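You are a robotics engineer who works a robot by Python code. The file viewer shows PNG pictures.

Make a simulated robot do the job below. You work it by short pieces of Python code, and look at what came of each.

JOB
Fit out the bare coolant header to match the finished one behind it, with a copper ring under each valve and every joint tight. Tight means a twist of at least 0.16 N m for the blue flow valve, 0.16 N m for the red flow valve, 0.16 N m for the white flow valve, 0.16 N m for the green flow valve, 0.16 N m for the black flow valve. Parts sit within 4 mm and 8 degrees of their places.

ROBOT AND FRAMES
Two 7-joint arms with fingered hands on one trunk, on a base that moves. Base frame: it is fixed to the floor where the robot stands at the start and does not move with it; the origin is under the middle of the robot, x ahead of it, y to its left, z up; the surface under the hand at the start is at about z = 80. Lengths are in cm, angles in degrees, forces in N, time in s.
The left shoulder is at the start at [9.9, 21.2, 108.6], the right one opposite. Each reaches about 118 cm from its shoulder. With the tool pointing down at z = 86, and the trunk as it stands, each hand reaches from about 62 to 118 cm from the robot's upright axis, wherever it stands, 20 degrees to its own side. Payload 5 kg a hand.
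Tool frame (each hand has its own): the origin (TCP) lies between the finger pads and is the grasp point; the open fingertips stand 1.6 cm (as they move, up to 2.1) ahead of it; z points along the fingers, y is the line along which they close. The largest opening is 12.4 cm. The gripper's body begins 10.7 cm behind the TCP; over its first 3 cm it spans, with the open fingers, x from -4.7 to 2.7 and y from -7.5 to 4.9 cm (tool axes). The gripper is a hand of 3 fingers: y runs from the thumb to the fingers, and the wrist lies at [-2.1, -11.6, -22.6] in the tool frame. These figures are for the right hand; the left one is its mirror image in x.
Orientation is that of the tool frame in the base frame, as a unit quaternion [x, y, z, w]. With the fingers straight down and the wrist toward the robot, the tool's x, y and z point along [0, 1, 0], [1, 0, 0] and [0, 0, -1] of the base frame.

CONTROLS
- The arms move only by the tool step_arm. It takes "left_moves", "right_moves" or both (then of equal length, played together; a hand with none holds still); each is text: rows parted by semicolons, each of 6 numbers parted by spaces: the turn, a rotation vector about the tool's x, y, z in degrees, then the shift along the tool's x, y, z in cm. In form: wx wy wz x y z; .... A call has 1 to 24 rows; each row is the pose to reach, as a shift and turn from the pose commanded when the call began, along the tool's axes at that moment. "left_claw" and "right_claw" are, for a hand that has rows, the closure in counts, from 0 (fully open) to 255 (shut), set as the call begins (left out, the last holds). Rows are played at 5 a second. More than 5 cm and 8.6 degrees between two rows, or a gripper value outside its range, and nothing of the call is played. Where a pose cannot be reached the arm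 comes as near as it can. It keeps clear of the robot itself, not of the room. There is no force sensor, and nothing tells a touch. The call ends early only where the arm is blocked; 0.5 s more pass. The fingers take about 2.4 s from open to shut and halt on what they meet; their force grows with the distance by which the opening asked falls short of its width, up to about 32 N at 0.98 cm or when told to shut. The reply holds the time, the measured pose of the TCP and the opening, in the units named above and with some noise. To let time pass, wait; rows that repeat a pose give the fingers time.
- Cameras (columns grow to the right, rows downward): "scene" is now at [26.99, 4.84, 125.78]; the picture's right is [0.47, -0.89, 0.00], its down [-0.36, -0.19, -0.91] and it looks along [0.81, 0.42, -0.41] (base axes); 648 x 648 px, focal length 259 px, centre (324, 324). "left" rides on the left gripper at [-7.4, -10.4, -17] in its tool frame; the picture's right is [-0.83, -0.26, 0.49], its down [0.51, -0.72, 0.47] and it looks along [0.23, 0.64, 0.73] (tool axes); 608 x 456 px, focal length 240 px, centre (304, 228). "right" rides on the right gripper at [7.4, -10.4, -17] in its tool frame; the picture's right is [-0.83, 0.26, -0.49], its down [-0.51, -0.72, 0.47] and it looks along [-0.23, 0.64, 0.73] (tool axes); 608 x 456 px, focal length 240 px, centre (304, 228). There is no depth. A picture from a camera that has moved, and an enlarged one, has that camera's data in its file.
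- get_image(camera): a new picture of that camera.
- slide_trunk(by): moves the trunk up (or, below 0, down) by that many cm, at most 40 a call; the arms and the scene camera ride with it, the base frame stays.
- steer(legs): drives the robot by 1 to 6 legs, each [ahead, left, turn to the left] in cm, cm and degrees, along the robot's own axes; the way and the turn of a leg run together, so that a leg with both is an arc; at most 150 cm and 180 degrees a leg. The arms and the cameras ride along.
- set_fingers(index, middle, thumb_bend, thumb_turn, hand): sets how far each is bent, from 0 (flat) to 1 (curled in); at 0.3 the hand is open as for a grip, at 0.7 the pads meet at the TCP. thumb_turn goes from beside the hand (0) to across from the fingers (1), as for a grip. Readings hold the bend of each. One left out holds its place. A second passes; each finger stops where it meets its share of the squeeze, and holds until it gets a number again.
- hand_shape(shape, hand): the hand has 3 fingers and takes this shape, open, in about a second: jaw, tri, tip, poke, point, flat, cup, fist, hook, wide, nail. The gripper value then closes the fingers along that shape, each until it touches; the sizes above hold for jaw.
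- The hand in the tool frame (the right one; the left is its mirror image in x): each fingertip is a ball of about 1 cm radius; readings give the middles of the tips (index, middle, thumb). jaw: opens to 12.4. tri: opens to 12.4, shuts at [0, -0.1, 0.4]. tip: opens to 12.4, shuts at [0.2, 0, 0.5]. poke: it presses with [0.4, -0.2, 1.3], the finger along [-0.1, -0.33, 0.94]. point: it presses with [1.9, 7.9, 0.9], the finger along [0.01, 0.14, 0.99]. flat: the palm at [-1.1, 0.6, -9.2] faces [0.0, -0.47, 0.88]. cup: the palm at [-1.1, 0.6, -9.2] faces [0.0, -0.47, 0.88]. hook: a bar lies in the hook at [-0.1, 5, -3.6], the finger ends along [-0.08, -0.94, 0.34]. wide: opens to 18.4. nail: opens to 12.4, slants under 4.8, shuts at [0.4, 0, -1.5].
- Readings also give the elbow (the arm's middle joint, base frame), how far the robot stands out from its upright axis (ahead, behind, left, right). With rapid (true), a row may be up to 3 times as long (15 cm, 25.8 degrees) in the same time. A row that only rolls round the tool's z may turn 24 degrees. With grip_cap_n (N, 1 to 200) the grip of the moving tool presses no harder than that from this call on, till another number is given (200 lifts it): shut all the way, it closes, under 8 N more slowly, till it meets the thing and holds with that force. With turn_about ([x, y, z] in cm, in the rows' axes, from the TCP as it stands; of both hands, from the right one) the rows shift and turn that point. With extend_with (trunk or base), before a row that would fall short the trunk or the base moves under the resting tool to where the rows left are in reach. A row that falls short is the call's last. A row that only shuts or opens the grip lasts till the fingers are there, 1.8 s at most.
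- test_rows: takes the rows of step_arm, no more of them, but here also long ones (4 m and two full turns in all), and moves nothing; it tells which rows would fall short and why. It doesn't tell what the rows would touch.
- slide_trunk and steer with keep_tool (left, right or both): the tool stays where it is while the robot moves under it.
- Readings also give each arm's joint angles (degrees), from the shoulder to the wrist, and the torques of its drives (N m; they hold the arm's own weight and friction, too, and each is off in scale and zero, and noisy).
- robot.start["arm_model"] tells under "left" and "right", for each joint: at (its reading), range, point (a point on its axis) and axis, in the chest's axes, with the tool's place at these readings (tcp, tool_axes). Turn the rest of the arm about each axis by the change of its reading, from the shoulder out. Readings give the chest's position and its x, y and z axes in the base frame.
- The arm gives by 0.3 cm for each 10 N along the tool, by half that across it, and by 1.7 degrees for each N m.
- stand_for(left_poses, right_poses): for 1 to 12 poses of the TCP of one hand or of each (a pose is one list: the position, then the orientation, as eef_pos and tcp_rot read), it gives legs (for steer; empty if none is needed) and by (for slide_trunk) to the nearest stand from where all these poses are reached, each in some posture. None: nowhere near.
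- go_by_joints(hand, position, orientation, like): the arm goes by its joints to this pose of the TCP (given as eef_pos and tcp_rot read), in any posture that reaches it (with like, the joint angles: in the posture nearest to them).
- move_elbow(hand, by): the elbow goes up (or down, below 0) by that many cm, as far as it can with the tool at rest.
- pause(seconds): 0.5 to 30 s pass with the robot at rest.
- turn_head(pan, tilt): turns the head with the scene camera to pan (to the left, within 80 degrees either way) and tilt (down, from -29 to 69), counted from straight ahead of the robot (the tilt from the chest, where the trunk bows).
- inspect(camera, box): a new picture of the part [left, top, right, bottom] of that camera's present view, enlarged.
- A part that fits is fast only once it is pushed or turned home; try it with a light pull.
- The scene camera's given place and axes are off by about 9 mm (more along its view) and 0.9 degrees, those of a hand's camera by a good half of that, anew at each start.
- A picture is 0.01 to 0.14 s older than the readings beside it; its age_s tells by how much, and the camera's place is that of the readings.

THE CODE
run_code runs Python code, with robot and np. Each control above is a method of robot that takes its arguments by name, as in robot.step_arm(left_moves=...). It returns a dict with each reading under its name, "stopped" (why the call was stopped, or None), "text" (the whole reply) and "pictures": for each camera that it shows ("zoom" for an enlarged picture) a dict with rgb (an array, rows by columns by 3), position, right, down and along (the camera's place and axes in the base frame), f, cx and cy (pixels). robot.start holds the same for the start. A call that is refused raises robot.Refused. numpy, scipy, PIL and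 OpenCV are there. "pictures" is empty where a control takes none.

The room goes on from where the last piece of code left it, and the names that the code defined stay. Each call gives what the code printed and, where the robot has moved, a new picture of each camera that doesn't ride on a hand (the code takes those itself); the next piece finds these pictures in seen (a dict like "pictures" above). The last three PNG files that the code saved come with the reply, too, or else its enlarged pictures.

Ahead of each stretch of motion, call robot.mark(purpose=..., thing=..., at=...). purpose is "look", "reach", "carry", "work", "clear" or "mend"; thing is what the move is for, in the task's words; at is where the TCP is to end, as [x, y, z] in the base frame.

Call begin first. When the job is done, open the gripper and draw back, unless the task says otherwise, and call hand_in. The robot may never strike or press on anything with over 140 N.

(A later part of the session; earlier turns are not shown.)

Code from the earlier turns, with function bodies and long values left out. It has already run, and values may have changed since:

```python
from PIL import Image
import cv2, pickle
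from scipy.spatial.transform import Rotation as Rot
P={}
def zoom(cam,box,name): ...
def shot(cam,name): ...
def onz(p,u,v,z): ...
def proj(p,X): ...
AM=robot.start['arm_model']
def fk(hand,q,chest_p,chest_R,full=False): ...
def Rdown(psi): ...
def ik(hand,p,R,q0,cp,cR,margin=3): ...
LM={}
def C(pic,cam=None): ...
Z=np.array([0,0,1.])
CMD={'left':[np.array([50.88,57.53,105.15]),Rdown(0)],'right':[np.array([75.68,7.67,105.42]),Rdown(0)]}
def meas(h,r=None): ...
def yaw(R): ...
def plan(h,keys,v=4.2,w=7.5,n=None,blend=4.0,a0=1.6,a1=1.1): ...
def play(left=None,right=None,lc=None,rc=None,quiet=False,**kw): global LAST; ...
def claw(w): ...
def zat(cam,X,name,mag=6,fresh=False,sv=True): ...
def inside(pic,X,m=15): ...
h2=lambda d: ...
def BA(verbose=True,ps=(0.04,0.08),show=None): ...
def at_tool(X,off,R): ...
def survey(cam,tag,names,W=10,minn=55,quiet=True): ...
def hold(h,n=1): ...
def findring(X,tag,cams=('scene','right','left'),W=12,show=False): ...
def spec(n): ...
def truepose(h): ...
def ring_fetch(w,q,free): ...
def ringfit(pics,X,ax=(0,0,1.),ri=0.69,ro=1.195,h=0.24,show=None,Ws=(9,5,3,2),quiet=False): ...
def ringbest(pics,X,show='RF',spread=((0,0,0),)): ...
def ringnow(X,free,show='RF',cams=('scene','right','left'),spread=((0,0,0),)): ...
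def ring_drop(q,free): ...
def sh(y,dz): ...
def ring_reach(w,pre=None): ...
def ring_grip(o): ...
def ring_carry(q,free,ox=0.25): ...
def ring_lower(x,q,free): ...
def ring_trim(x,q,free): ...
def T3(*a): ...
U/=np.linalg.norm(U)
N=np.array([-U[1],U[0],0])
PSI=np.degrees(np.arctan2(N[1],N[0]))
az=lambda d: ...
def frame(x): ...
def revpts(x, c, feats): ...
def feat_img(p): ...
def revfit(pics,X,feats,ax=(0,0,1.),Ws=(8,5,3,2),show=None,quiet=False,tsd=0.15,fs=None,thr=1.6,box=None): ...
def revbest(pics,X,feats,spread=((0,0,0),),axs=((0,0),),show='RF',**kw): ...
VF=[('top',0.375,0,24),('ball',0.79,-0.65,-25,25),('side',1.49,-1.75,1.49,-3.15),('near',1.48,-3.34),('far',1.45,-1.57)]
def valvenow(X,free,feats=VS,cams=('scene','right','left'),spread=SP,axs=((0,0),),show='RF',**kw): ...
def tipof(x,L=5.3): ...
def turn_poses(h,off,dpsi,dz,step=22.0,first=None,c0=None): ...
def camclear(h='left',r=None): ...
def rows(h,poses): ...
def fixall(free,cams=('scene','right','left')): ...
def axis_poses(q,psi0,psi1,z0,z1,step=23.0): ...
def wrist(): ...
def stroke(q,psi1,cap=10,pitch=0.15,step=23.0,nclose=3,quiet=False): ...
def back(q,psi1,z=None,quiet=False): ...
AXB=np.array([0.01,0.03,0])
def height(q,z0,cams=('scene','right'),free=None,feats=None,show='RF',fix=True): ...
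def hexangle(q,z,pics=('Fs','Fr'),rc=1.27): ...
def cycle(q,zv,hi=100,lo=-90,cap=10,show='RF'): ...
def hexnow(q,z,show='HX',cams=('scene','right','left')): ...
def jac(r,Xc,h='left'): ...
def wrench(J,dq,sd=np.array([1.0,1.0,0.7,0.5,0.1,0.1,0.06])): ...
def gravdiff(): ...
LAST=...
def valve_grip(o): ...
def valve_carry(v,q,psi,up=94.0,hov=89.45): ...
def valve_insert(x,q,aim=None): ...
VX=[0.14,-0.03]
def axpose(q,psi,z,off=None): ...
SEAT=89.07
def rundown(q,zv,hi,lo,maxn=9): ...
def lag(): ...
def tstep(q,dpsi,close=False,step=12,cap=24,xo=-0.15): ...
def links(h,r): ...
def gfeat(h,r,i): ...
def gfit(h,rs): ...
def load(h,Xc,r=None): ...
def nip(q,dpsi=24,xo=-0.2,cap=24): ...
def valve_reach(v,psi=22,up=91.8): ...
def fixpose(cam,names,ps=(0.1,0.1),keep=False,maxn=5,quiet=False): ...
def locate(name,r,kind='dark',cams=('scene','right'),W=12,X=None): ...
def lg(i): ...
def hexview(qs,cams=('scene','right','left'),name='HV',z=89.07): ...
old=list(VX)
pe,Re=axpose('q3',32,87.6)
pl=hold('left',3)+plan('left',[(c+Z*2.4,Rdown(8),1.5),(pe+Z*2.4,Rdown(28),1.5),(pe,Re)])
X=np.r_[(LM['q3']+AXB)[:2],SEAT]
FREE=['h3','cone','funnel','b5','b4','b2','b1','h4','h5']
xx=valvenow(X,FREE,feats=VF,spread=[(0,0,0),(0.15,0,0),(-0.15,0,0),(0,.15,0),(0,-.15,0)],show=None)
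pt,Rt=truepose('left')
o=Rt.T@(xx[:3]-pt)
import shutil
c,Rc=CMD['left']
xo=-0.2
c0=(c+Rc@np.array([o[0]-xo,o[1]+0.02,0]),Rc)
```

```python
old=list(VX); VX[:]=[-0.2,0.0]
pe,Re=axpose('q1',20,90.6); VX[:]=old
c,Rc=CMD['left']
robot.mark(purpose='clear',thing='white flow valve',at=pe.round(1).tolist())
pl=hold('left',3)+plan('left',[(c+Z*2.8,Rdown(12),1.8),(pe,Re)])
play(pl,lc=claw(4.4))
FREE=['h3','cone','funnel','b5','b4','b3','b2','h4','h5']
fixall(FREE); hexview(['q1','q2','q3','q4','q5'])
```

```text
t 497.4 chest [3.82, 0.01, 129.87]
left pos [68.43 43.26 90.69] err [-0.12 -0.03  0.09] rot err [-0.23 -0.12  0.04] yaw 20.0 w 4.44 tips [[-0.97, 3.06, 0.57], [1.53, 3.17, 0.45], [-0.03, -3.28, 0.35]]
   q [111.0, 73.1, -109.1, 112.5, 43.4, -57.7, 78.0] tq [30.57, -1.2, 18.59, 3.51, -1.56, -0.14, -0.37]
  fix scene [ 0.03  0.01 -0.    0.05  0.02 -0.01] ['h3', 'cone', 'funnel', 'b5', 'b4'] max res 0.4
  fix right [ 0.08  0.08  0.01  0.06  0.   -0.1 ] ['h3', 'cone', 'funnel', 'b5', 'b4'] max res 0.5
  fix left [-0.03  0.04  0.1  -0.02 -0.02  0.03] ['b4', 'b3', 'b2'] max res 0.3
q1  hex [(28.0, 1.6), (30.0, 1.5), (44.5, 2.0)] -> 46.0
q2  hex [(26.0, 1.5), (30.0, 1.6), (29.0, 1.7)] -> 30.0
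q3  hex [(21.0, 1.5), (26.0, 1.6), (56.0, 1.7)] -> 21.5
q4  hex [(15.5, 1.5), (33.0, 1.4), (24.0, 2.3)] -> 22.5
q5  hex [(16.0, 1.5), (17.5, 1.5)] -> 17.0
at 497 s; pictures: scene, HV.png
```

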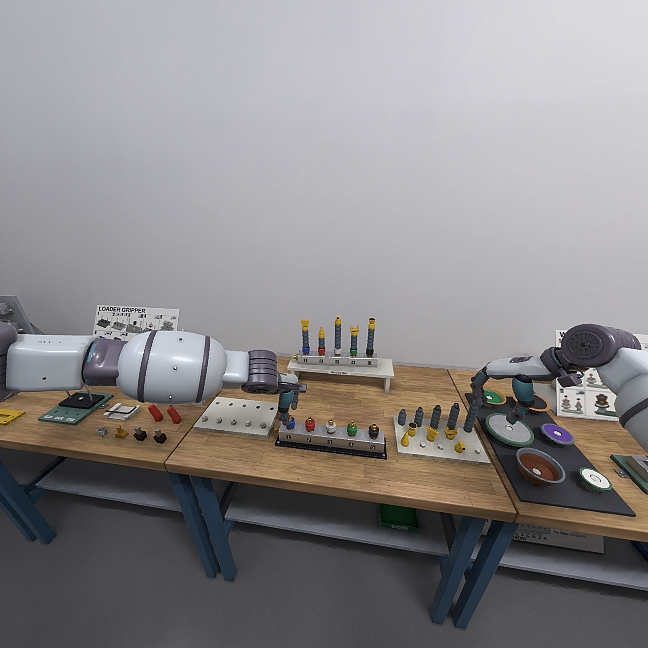

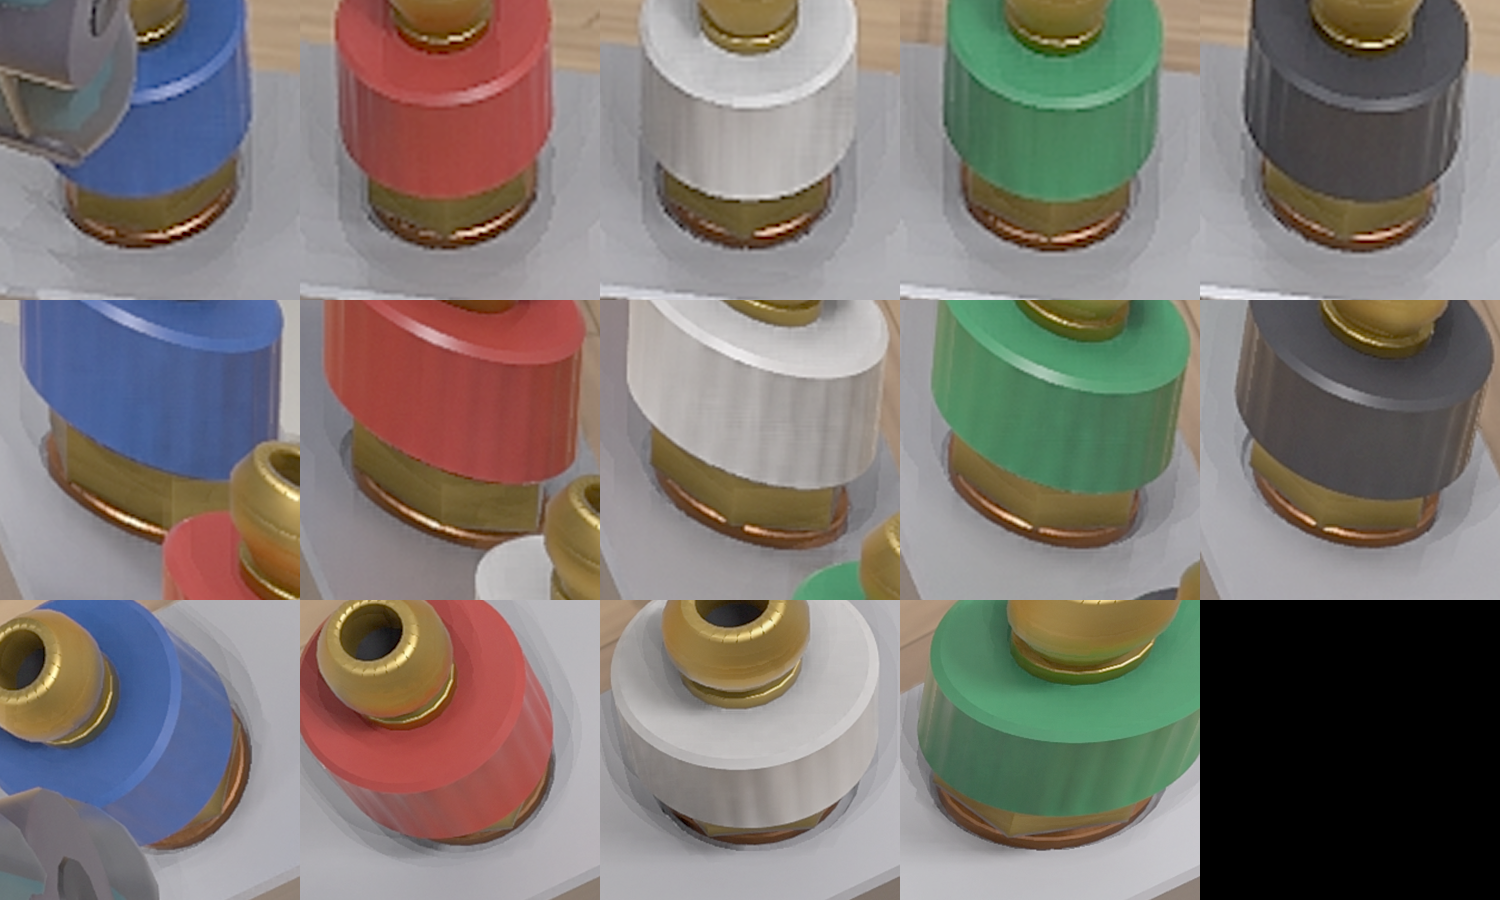

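```python
X=np.r_[(LM['q1']+AXB)[:2],SEAT]
pt,Rt=truepose('left'); o=Rt.T@(X-pt); print('valve in tool',o)
c,Rc=CMD['left']; xo=-0.2
axp=c+Rc@np.array([o[0],o[1]+0.02,0]); R1=Rdown(30); p1=axp-R1@np.array([xo,0,0]); p1[2]=87.6
robot.mark(purpose='reach',thing='blue flow valve',at=p1.round(1).tolist())
play(plan('left',[(p1,R1)]),quiet=True)
fixall(FREE,cams=('left',)); pt,Rt=truepose('left'); o=Rt.T@(X-pt); print('valve in tool',o,'lag',lag(),load('left',X-Z*2.2))
robot.mark(purpose='work',thing='blue flow valve',at=p1.round(1).tolist())
c,Rc=CMD['left']; c0=(c+Rc@np.array([o[0]-xo,o[1]+0.02,0]),Rc)
if np.hypot(o[0]-xo,o[1])<0.4:
    play([c0]*6+turn_poses('left',(xo,0),-22,0,step=6,c0=c0),lc=255,grip_cap_n=28,quiet=True)
    print('  psi %.0f lag %.2f'%(yaw(CMD['left'][1]),lag()),'err',meas('left')[0]-CMD['left'][0],'w',LAST['left_grip_width'],LAST['left_fingertips'],'load',load('left',X-Z*2.2))
    fixall(FREE); hexview(['q1','q2','q3','q4'])
```

```text
valve in tool [-0.12  0.1   1.72]
  fix left [ 0.01  0.1   0.08  0.   -0.02  0.  ] ['b4', 'b3', 'b2'] max res 0.3
valve in tool [-0.36 -0.24 -1.38] lag 0.15502576540885 [ 0.3  -0.17  0.31 -0.01 -0.01 -0.02]
  psi 8 lag 0.60 err [-0.29  0.06 -0.08] w 1.96 [[-0.95, 2.07, 0.43], [1.63, 1.47, 0.38], [-0.46, -2.13, 0.3]] load [ 2.46 -3.92 -1.17  0.04 -0.02 -0.06]
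  fix scene [ 0.02  0.01 -0.    0.05  0.02 -0.02] ['h3', 'cone', 'funnel', 'b5', 'b4'] max res 0.4
  fix right [ 0.07  0.08  0.01  0.06  0.   -0.1 ] ['h3', 'cone', 'funnel', 'b5', 'b4'] max res 0.5
  fix left [ 0.03  0.05 -0.07 -0.04 -0.01  0.05] ['b5', 'b4', 'b3', 'b2'] max res 0.3
q1  hex [(24.5, 1.5), (28.0, 1.7), (45.5, 1.7)] -> 43.0
q2  hex [(24.5, 1.5), (29.5, 1.5), (28.5, 2.1)] -> 29.0
q3  hex [(27.5, 1.5), (26.5, 1.6), (23.5, 2.2)] -> 23.5
q4  hex [(14.5, 1.5), (33.5, 1.4), (24.0, 1.9)] -> 24.0
at 501 s; pictures: scene, HV.png
```

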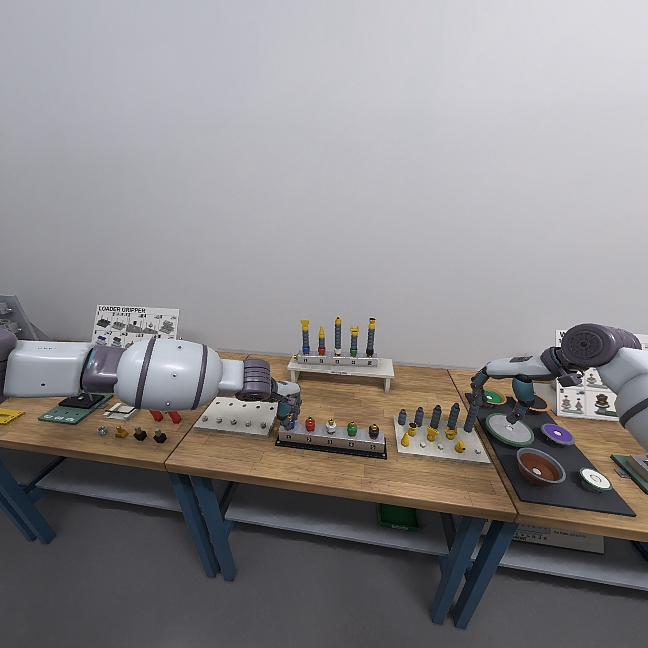

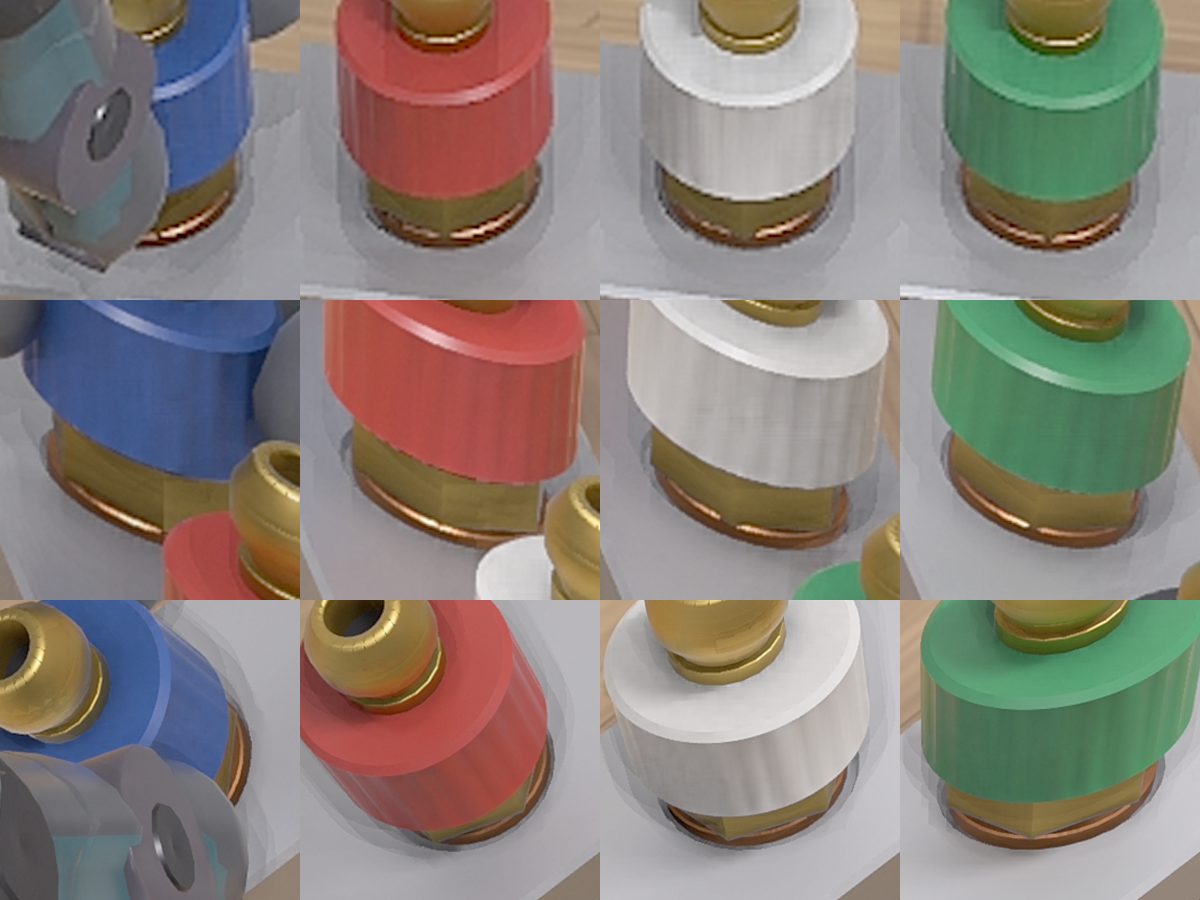

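```python
play(turn_poses('left',(xo,0),-9,0,step=6),lc=255,grip_cap_n=28,quiet=True)
print('  psi %.0f lag %.2f'%(yaw(CMD['left'][1]),lag()),'err',meas('left')[0]-CMD['left'][0],'w',LAST['left_grip_width'],LAST['left_fingertips'],'load',load('left',X-Z*2.2))
fixall(FREE); hexview(['q1','q2'])
```

```text
psi -1 lag 0.68 err [-0.28  0.05 -0.06] w 1.84 [[-0.95, 2.07, 0.43], [1.63, 1.47, 0.38], [-0.55, -1.98, 0.32]] load [ 3.77 -3.75 -1.39  0.03  0.01 -0.35]
  fix scene [ 0.02  0.01  0.    0.05  0.02 -0.02] ['h3', 'cone', 'funnel', 'b5', 'b4'] max res 0.4
  fix right [ 0.08  0.08  0.01  0.06 -0.   -0.1 ] ['h3', 'cone', 'funnel', 'b5', 'b4'] max res 0.5
  fix left [-0.02  0.15 -0.18  0.11  0.07  0.04] ['h3', 'cone', 'funnel', 'b5', 'b4'] max res 0.7
q1  hex [(48.5, 1.4), (30.5, 1.5), (36.0, 1.8)] -> 35.5
q2  hex [(25.5, 1.4), (30.0, 1.5), (24.5, 1.6)] -> 27.5
at 502 s; pictures: scene, HV.png
```

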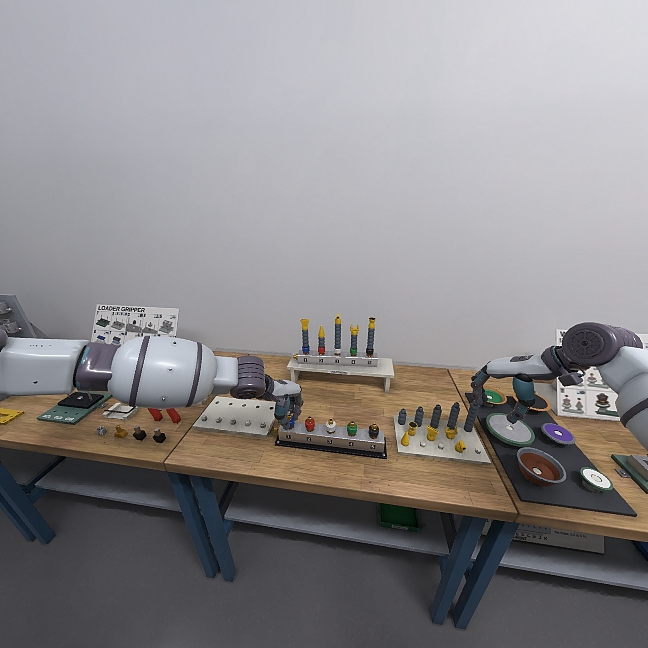

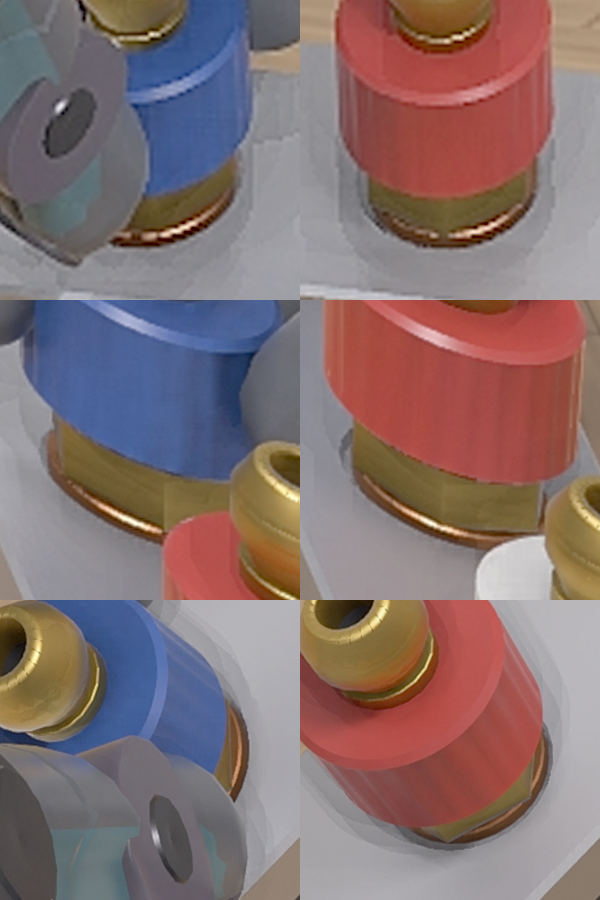

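```python
c,Rc=CMD['left']; pp=np.array([58.0,63.5,91.5]); Rp=Rdown(-48)
pl=hold('left',3)+plan('left',[(c+Z*4.5,Rdown(-3),2.5),(pp,Rp)])
t=robot.test_rows(left_moves=rows('left',pl)); print(t['text'][:300],len(pl))
if 'every row is in reach' in t['text']:
    robot.mark(purpose='clear',thing='blue flow valve',at=pp.tolist())
    play(pl,lc=claw(4.4)); print(camclear())
    shot('left','L'); shot('right','R')
```

```text
every row is in reach
left fingertips at the last pose, as now bent (base frame): [[58.7, 61.4, 90.9], [60.0, 63.5, 91.0], [56.2, 64.7, 91.1]] 14
t 506.7 chest [4.17, 0.08, 129.69]
left pos [57.86 63.35 91.31] err [-0.14 -0.15 -0.19] rot err [ 0.19 -0.17 -0.16] yaw -48.2 w 4.51 tips [[-0.91, 3.14, 0.46], [1.66, 3.25, 0.33], [-0.14, -3.34, 0.2]]
   q [111.4, 89.2, -107.2, 88.1, 126.3, -51.5, -67.2] tq [21.02, -0.49, 18.3, 1.7, 0.37, -0.17, -0.21]
(-5.0, 9.9)
at 507 s; pictures: scene, L.png, R.png
```

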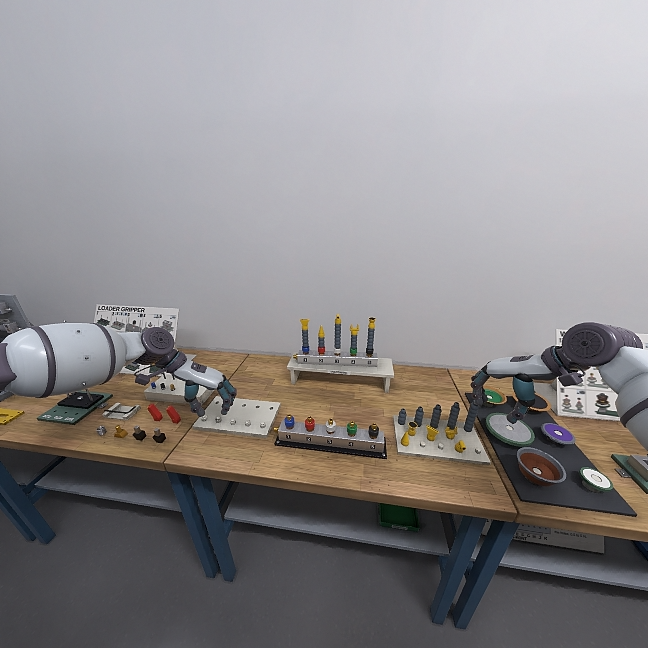

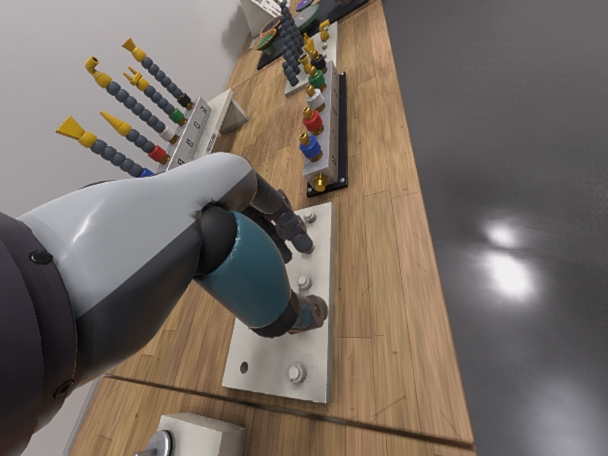

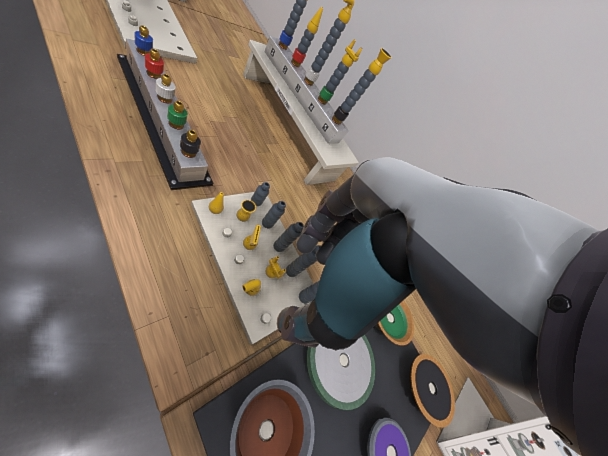

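```python
FREE=['h3','cone','funnel','b5','b4','b3','b2','b1','h4','h5']
fixall(FREE)
zat('right',[90.5,10.5,84],'A',mag=6)
zat('right',[88.5,1,83.5],'B',mag=5)
zat('scene',[90,3,85],'Cc',mag=6)
```

```text
fix scene [ 0.03  0.01 -0.    0.05  0.02 -0.02] ['h3', 'cone', 'funnel', 'b5', 'b4'] max res 0.4
  fix right [ 0.08  0.09  0.01  0.06 -0.   -0.1 ] ['h3', 'cone', 'funnel', 'b5', 'b4'] max res 0.5
  fix left [ 0.1   0.06 -0.02  0.    0.    0.03] ['h3', 'funnel', 'b5', 'b4', 'b3'] max res 0.8
at 507 s; pictures: A.png, B.png, Cc.png
```

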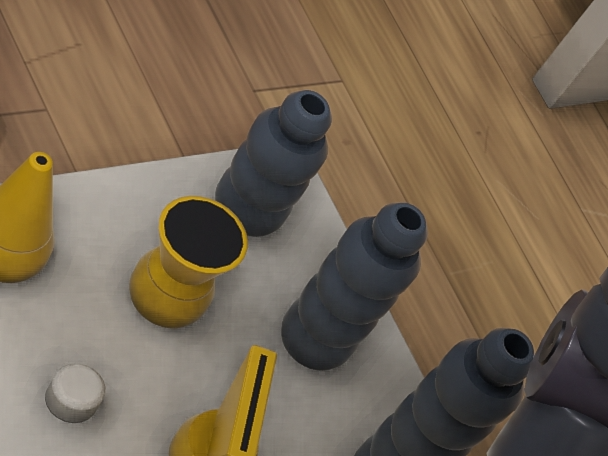

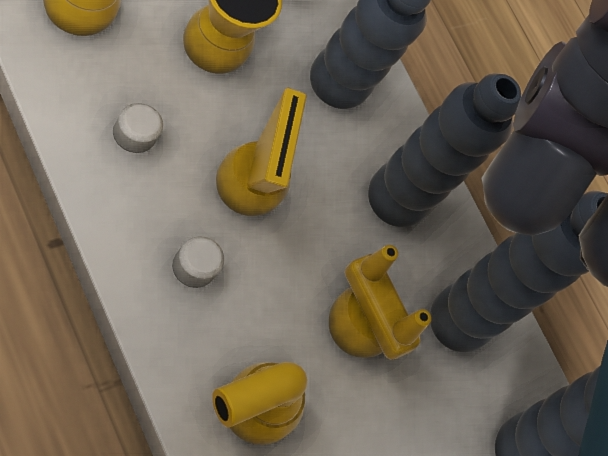

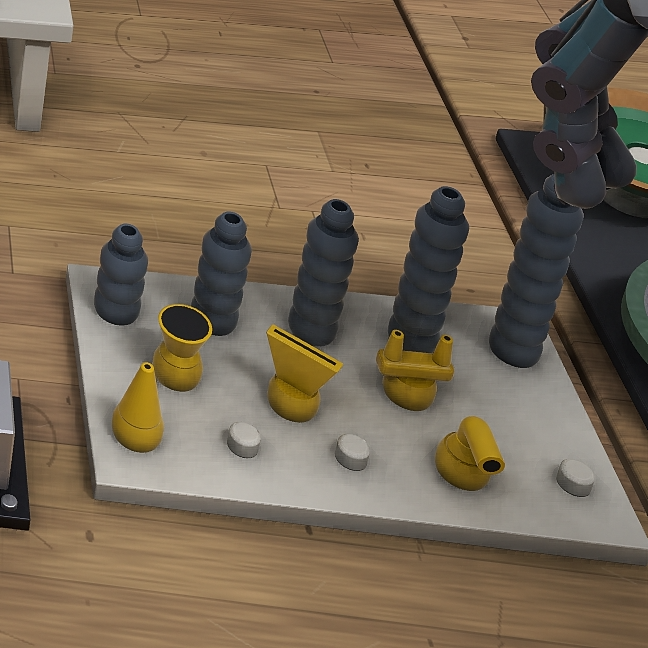

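```python
zoom('left',[50,90,170,180],'A')
zoom('left',[75,30,195,150],'B')
zoom('left',[262,0,352,110],'Cc')
```

```text
at 507 s; pictures: A.png, B.png, Cc.png
```

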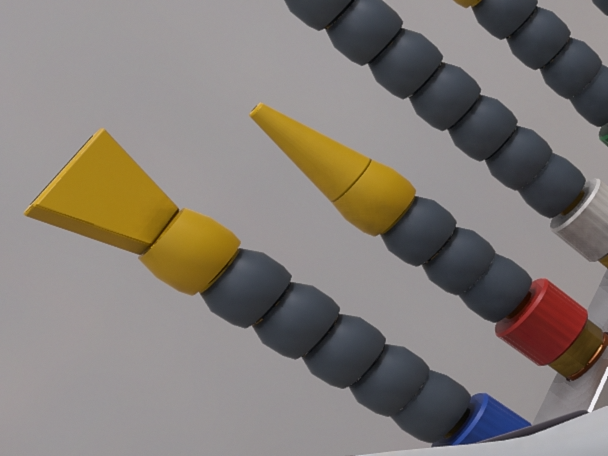

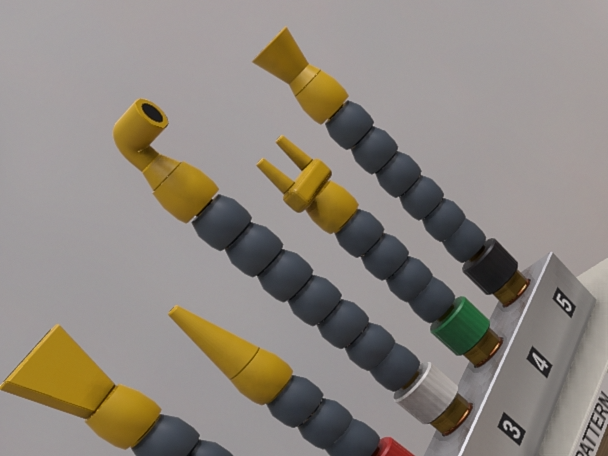

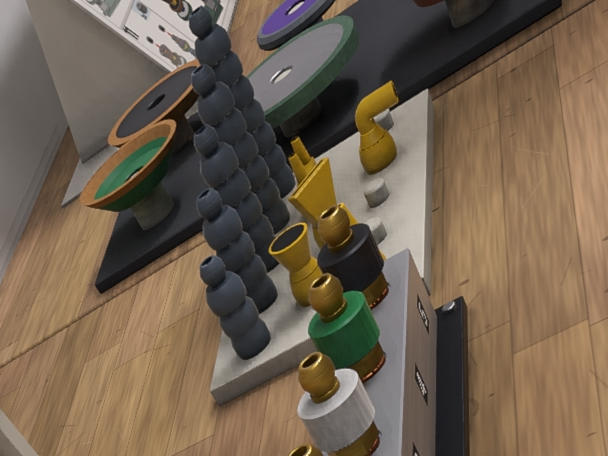

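```python
def upright(cam,X,z0,z1,hw=2.5,s=60,mag=6,grid=True,pic=None):
    X=np.array(X,float); pic=pic or zat(cam,np.r_[X[:2],(z0+z1)/2],'U'+cam[0],mag=mag,sv=False); c=C(pic)
    d=X[:2]-c['position'][:2]; d/=np.linalg.norm(d); e=np.array([d[1],-d[0],0])
    xs=(np.arange(int(2*hw*s))+0.5)/s-hw; zs=z1-(np.arange(int((z1-z0)*s))+0.5)/s
    G=np.r_[X[:2],0]+xs[None,:,None]*e+zs[:,None,None]*Z; uv=proj(c,G.reshape(-1,3)).reshape(len(zs),len(xs),2).astype(np.float32)-0.5
    im=cv2.remap(P[pic]['rgb'],uv[...,0],uv[...,1],cv2.INTER_CUBIC); im=(255*(im/255.)**0.7).astype(np.uint8)
    if grid:
        for z in np.arange(np.ceil(z0),z1):
            y=int((z1-z)*s); cv2.line(im,(0,y),(14,y),(255,0,0),1); cv2.line(im,(int(hw*s)-4,y),(int(hw*s)+4,y),(255,0,0),1); cv2.putText(im,'%d'%z,(16,y+4),0,0.4,(255,0,0),1)
        for x in (-1,0,1): cv2.line(im,(int((hw+x)*s),0),(int((hw+x)*s),12),(255,0,0),1); cv2.line(im,(int((hw+x)*s),im.shape[0]-12),(int((hw+x)*s),im.shape[0]),(255,0,0),1)
    return im
def strip(ims,name):
    H=max(i.shape[0] for i in ims); Image.fromarray(np.hstack([np.pad(i,((H-i.shape[0],0),(0,3),(0,0))) for i in ims])).save(name+'.png')
LM['h6']=np.array([95.145,-1.455,91.27]); LM['h7']=np.array([96.87,-6.36,92.78])
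strip([upright('left',LM['h3'],80,88),upright('right',LM['h3'],79.5,88),upright('right',LM['h4'],79.5,89.5),upright('right',LM['cone'],79.5,87),upright('right',LM['funnel'],79.5,87)],'A')
for n in ['h3','h4','h5','cone','funnel']: print(n,LM[n])
```

```text
h3 [89.97 13.26 86.73]
h4 [91.7   8.36 88.24]
h5 [93.42  3.45 89.76]
cone [82.07 10.45 85.63]
funnel [86.89  9.43 84.64]
at 507 s; pictures: A.png
```

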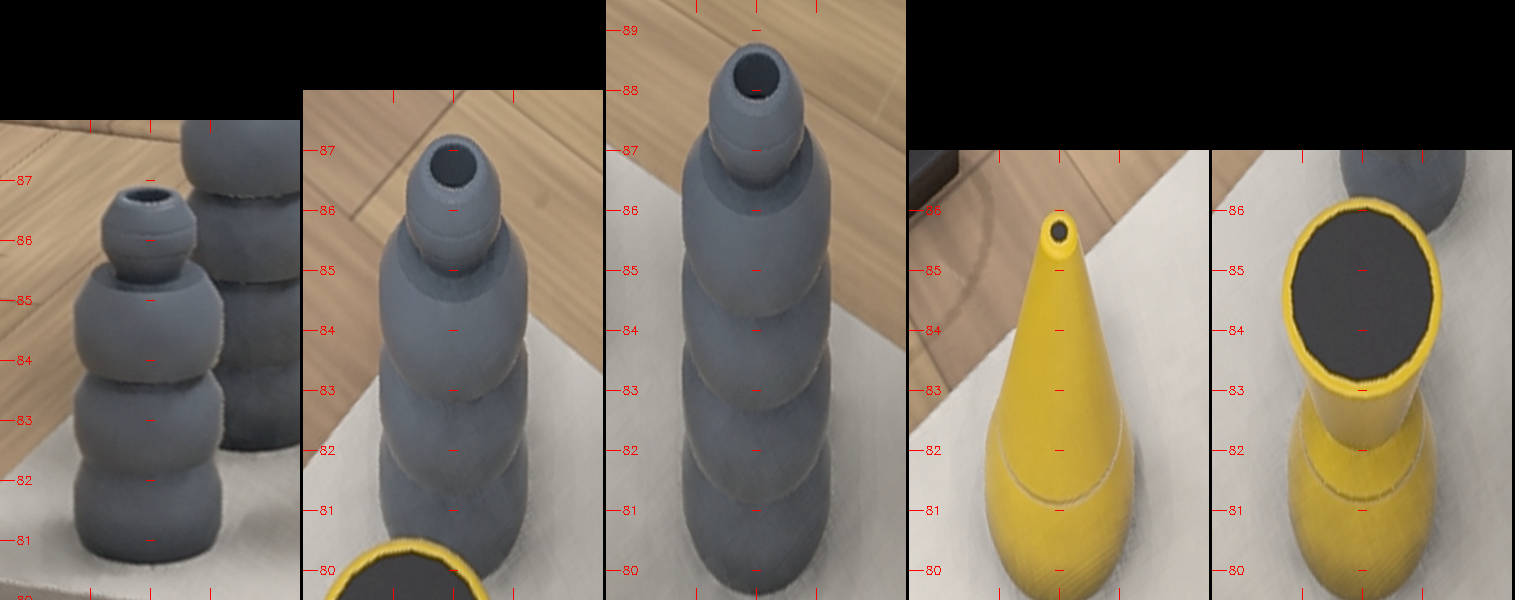

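```python
from scipy import ndimage as ndi
def yellow(im):
    f=im.astype(float); return (f[...,0]-f[...,2]>0.62*f[...,0])&(f[...,1]>0.6*f[...,0])&(f[...,0]>45)
def holes(pic,X,rad=3.0,amin=8):
    im=P[pic]['rgb']; c=C(pic); y=yellow(im); y=ndi.binary_closing(y,iterations=1); fill=ndi.binary_fill_holes(y); lab,n=ndi.label(fill&~y)
    uv=proj(c,X); s=c['f']/((np.array(X)-c['position'])@c['along']); out=[]; f=im.astype(float); g=f[...,0]
    for k in range(1,n+1):
        m=lab==k
        if m.sum()<amin or g[m].mean()>75: continue
        md=ndi.binary_dilation(m,iterations=2); ring=ndi.binary_dilation(m,iterations=3)&~md; hi=np.median(g[ring]); lo=np.percentile(g[m],20)
        w=np.clip((hi*0.9-g)/(hi*0.9-lo),0,1)*md; vv,uu=np.nonzero(w>0); ww=w[vv,uu]; pts=np.c_[uu,vv]+0.5; cen=(pts*ww[:,None]).sum(0)/ww.sum()
        if np.linalg.norm(cen-uv)<rad*s: out.append(dict(uv=cen,area=ww.sum()/s**2,pts=pts,w=ww))
    return out
for nm,X in (('fan',[88.6,4.5,85]),('twin',[90.4,-0.4,84.9]),('elbow',[85.3,-5,84.5])):
    for cam in ('scene','right','left'):
        p=zat(cam,X,nm+cam[0],mag=6 if cam!='left' else 6,sv=False)
        print(nm,cam,[(h['uv'].round(1).tolist(),round(h['area'],2)) for h in holes(p,X,3.5)])
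```

```text
fan scene [([341.3, 341.3], np.float64(0.49))]
fan right [([277.7, 253.6], np.float64(0.5))]
fan left []
twin scene []
twin right [([318.2, 223.9], np.float64(0.05)), ([357.6, 301.5], np.float64(0.06))]
twin left []
elbow scene [([323.7, 334.1], np.float64(0.37))]
elbow right [([289.6, 231.2], np.float64(0.17))]
elbow left []
at 507 s; pictures: 2525_zoom.png, 2526_zoom.png, 2527_zoom.png
```

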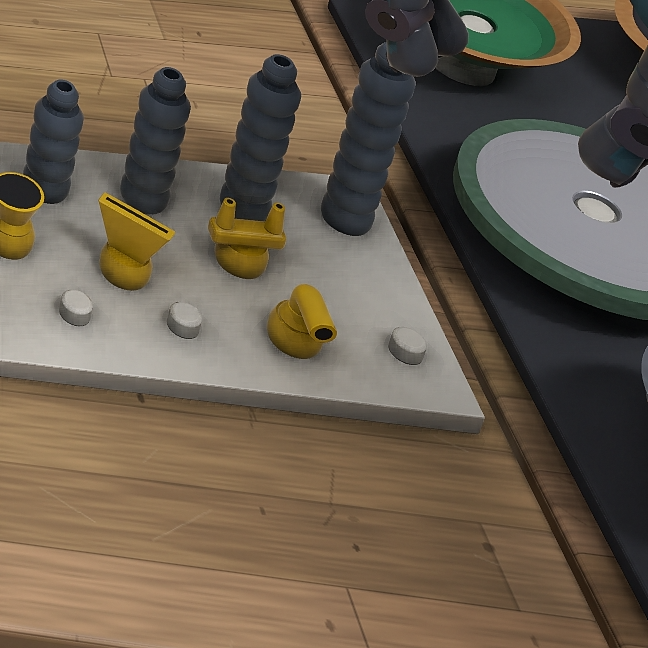

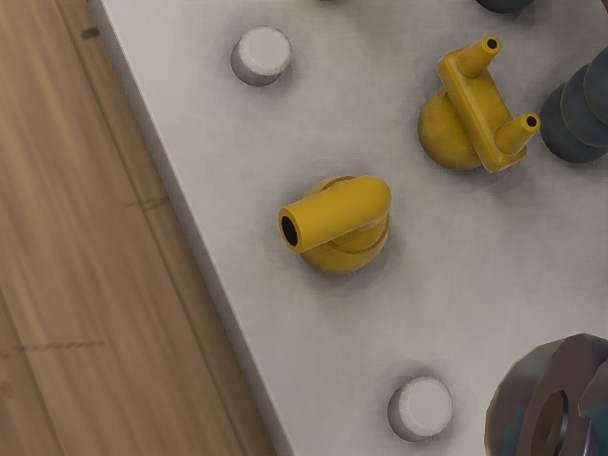

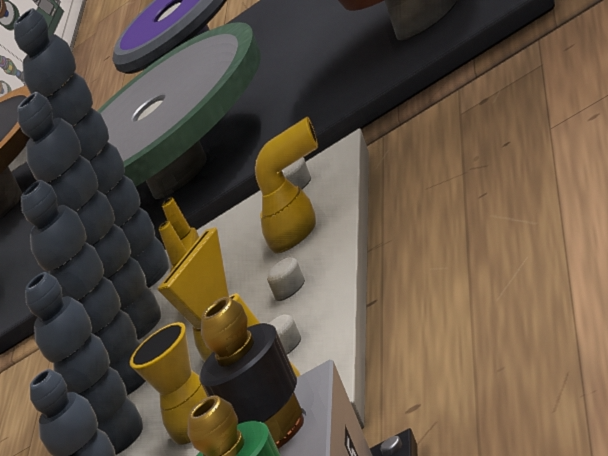

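```python
def slotdir(pic,h,z):
    c=C(pic); W_=np.array([onz(c,u,v,z)[:2] for u,v in h['pts']]); m=(W_*h['w'][:,None]).sum(0)/h['w'].sum(); D=W_-m; cov=(D*h['w'][:,None]).T@D/h['w'].sum(); ev,V=np.linalg.eigh(cov)
    a=np.degrees(np.arctan2(V[1,1],V[0,1])); return m,(a+180)%180-180,np.sqrt(12*ev)
hs=holes('fans',[88.6,4.5,85],3.5)[0]; hr=holes('fanr',[88.6,4.5,85],3.5)[0]
Xf,e=T3(('fans',*hs['uv']),('fanr',*hr['uv'])); print('fan',Xf,e,slotdir('fans',hs,Xf[2]),slotdir('fanr',hr,Xf[2]))
LM['fan']=Xf
hs=holes('elbows',[85.3,-5,84.5],3.5)[0]; hr=holes('elbowr',[85.3,-5,84.5],3.5)[0]
Xe,e=T3(('elbows',*hs['uv']),('elbowr',*hr['uv'])); print('elbow mouth',Xe,e)
LM['mouth']=Xe
for n in ('twa','twb'): locate(n,0.14,W=5)
for h in holes('twinr',[90.4,-0.4,84.9],3.5): print(onz(C('twinr'),*h['uv'],84.96))
print(LM['twa'],LM['twb'],np.degrees(np.arctan2(*(LM['twb']-LM['twa'])[1::-1])))
# peg grid
o_=LM['h3'][:2]
for n in ['h3','h4','h5','cone','funnel','fan','twa','twb','mouth','g1','g2','g3']:
    d=LM[n][:2]-o_; print(n,'u %.2f n %.2f z %.2f'%(d@U[:2],d@N[:2],LM[n][2]))
```

```text
fan [87.65  3.68 85.04] [0.01, 0.01] (array([87.67,  3.69]), np.float64(-107.22404546658507), array([0.2 , 3.19])) (array([87.65,  3.68]), np.float64(-107.22832798494781), array([0.19, 3.18]))
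elbow mouth [84.97 -5.05 84.25] [0.0, 0.0]
twa [90.79 -0.39 85.05] moved [-0.07  0.08  0.06] [0.0, 0.0] [0.13, 0.142]
twb [91.6  -2.64 85.08] moved [-0.18  0.07  0.12] [0.0, 0.0] [0.139, 0.144]
[90.84 -0.35 84.96]
[91.67 -2.6  84.96]
[90.79 -0.39 85.05] [91.6  -2.64 85.08] -70.17968326577525
h3 u 0.00 n 0.00 z 86.73
h4 u 5.20 n -0.01 z 88.24
h5 u 10.39 n -0.03 z 89.76
cone u -0.00 n -8.39 z 85.63
funnel u 2.58 n -4.18 z 84.64
fan u 8.25 n -5.39 z 85.04
twa u 13.14 n -3.79 z 85.05
twb u 15.53 n -3.78 z 85.08
mouth u 15.58 n -10.83 z 84.25
g1 u 5.22 n -8.44 z 81.92
g2 u 10.43 n -8.43 z 81.91
g3 u 20.83 n -8.43 z 81.92
at 507 s; pictures: 2529_zoom.png, 2530_zoom.png, 2531_zoom.png
```

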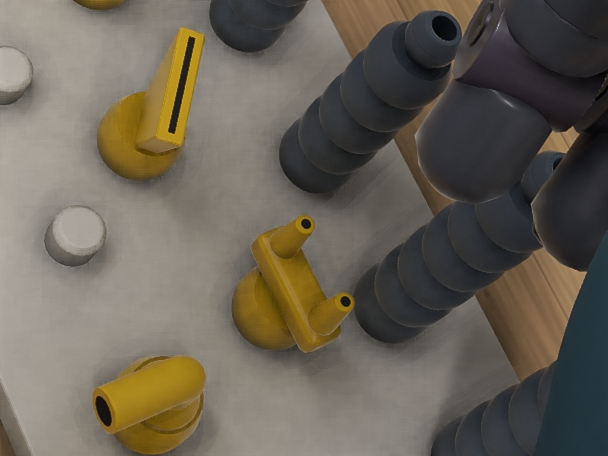

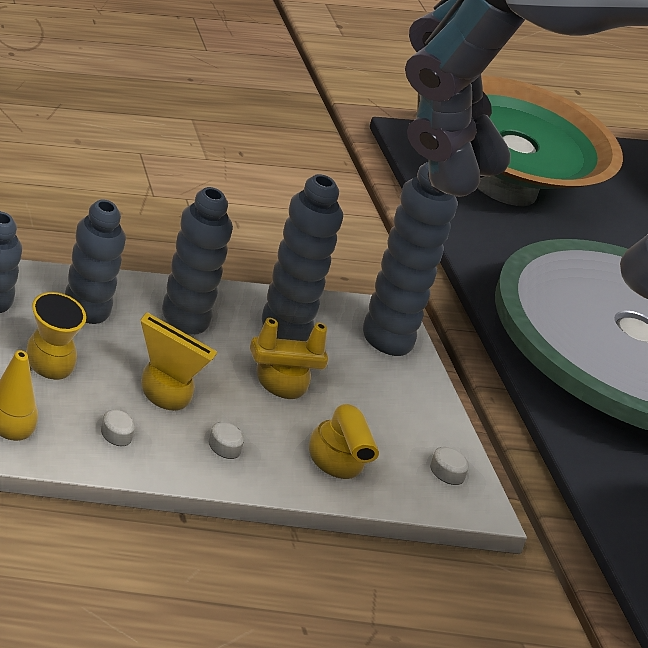

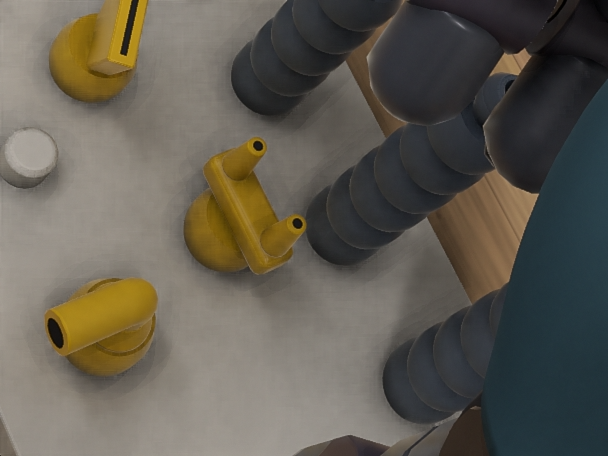

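```python
ZT=80.95; BP=1.513
def HL(n): return 86.73-ZT+(n-3)*BP
def HF(n,ks=None,top=True,rim=True,rr=0.98):
    f=[('top',0.385,0,24),('ball',0.79,-0.63,-25,25)] if top else []
    f+=[('ball',1.24,-2.08-BP*k,-14,14) for k in (range(n) if ks is None else ks)]
    if rim: f+=[('near',rr,-HL(n),30)]
    return f
for nm,n in (('h3',3),('h5',5)):
    pics=[zat(cam,LM[nm]-Z*HL(n)/2,'F'+cam[0],mag=6 if cam=='scene' else 5,sv=False) for cam in ('scene','right','left')]
    x=revbest(pics,LM[nm],HF(n),show='RF'+nm)
```

```text
fit [89.97 13.25 86.74] tilt [-0.12 -0.18] n [96, 84, 104] med 0.18 score 251
  fit [93.42  3.45 89.77] tilt [-0.09 -0.16] n [128, 118, 66] med 0.23 score 267
at 507 s; pictures: RFh3.png, RFh5.png
```

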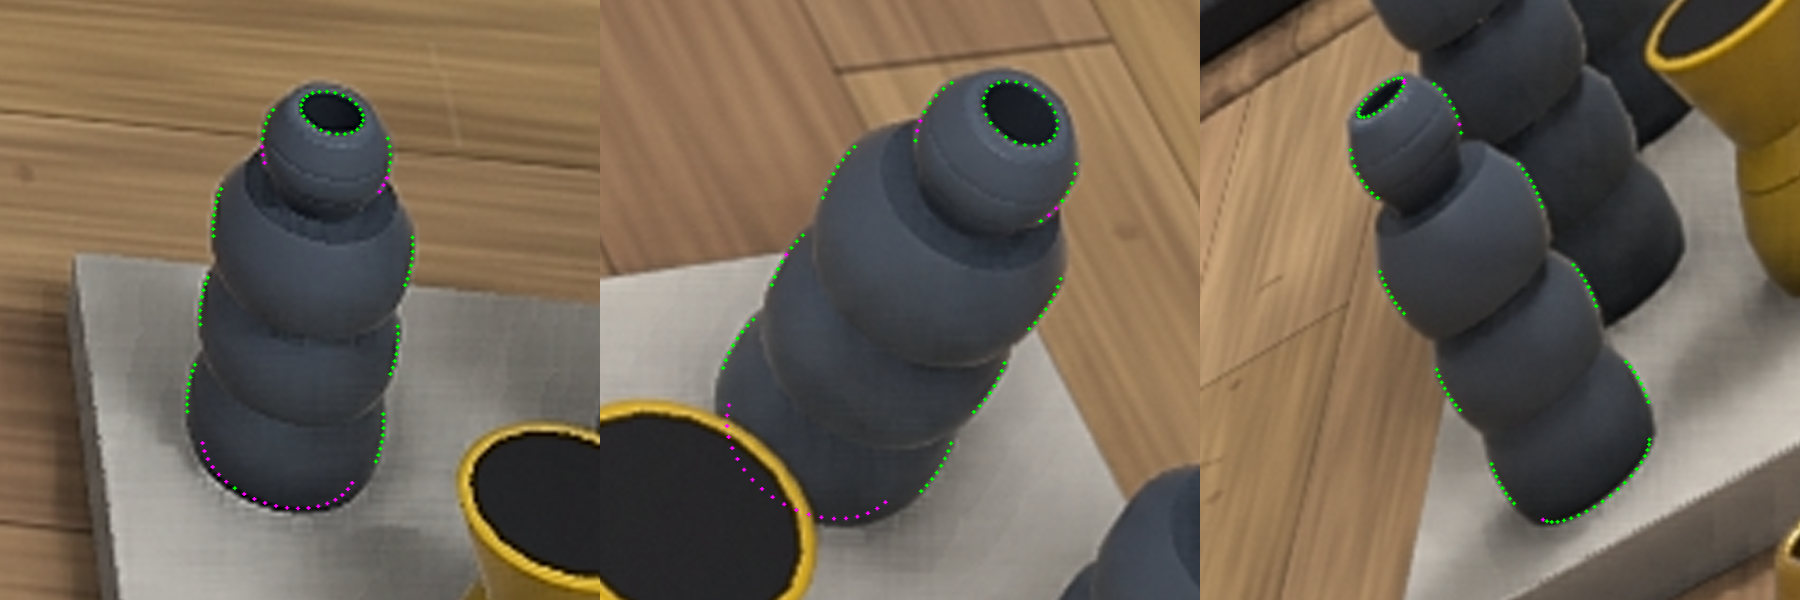

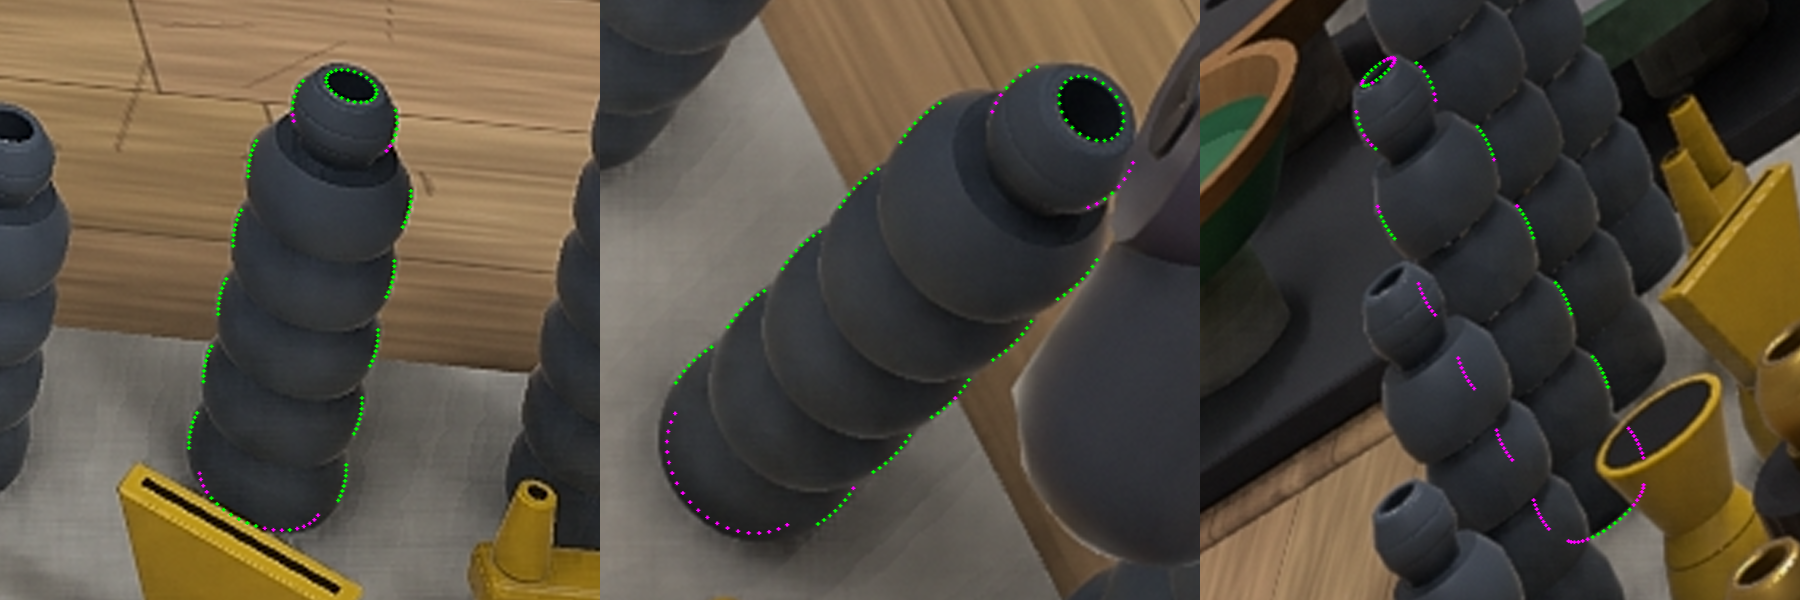

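```python
def HF(n,ks=None,top=True,rim=True):
    f=[('top',0.385,0,24),('ball',0.79,-0.63,-25,25)] if top else []
    f+=[('ball',1.24,-2.08-BP*k,-14,14) for k in (range(n) if ks is None else ks)]
    if rim: f+=[('near',1.1,-HL(n)+0.1,30)]
    return f
RB=np.array([0.05,0.05,0.0])
def rpose(X,psi,off=(-0.2,0,0.45),R=None):
    R=Rdown(psi) if R is None else R
    return (np.array(X,float)-R@np.array(off,float)-RB,R)
g=np.r_[LM['h5'][:2],86.88]; pg,Rg=rpose(g,PSI)
p1,R1=rpose(np.r_[LM['b1'][:2],86.88+6.83],PSI)
t=robot.test_rows(right_moves=rows('right',[(pg+Z*9,Rg),(pg,Rg),(pg+Z*10,Rg),(p1+Z*3,R1),(p1,R1)])); print(t['text'][:600])
cp=np.array(LAST['chest position']); cR=np.array(LAST['chest axes']).T
q0=np.array(LAST['right_joint angles'])
for nm,p,R in (('h5',pg,Rg),('p1',p1,R1)):
    q,e=ik('right',p,R,q0,cp,cR); print(nm,q.round(0),round(e,2),fk('right',q,cp,cR,True)[2][3].round(0))
print(np.array(AM['right']['range']))
```

```text
every row is in reach
right fingertips at the last pose, as now bent (base frame): [[71.7, 45.3, 93.6], [72.5, 43.2, 93.6], [64.9, 42.1, 93.8]]
h5 [ 82.  13. -57.  65.  38. -63.  23.] 0.0 [ 48. -29. 106.]
p1 [ 92. -15. -81.  70.  33. -79.  64.] 0.0 [ 49.  -6. 113.]
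[[ -66.  170.]
 [ -23.  147.]
 [-147.  147.]
 [   2.  144.]
 [-164.  164.]
 [-115.  115.]
 [-172.  172.]]
at 507 s; pictures: scene
```

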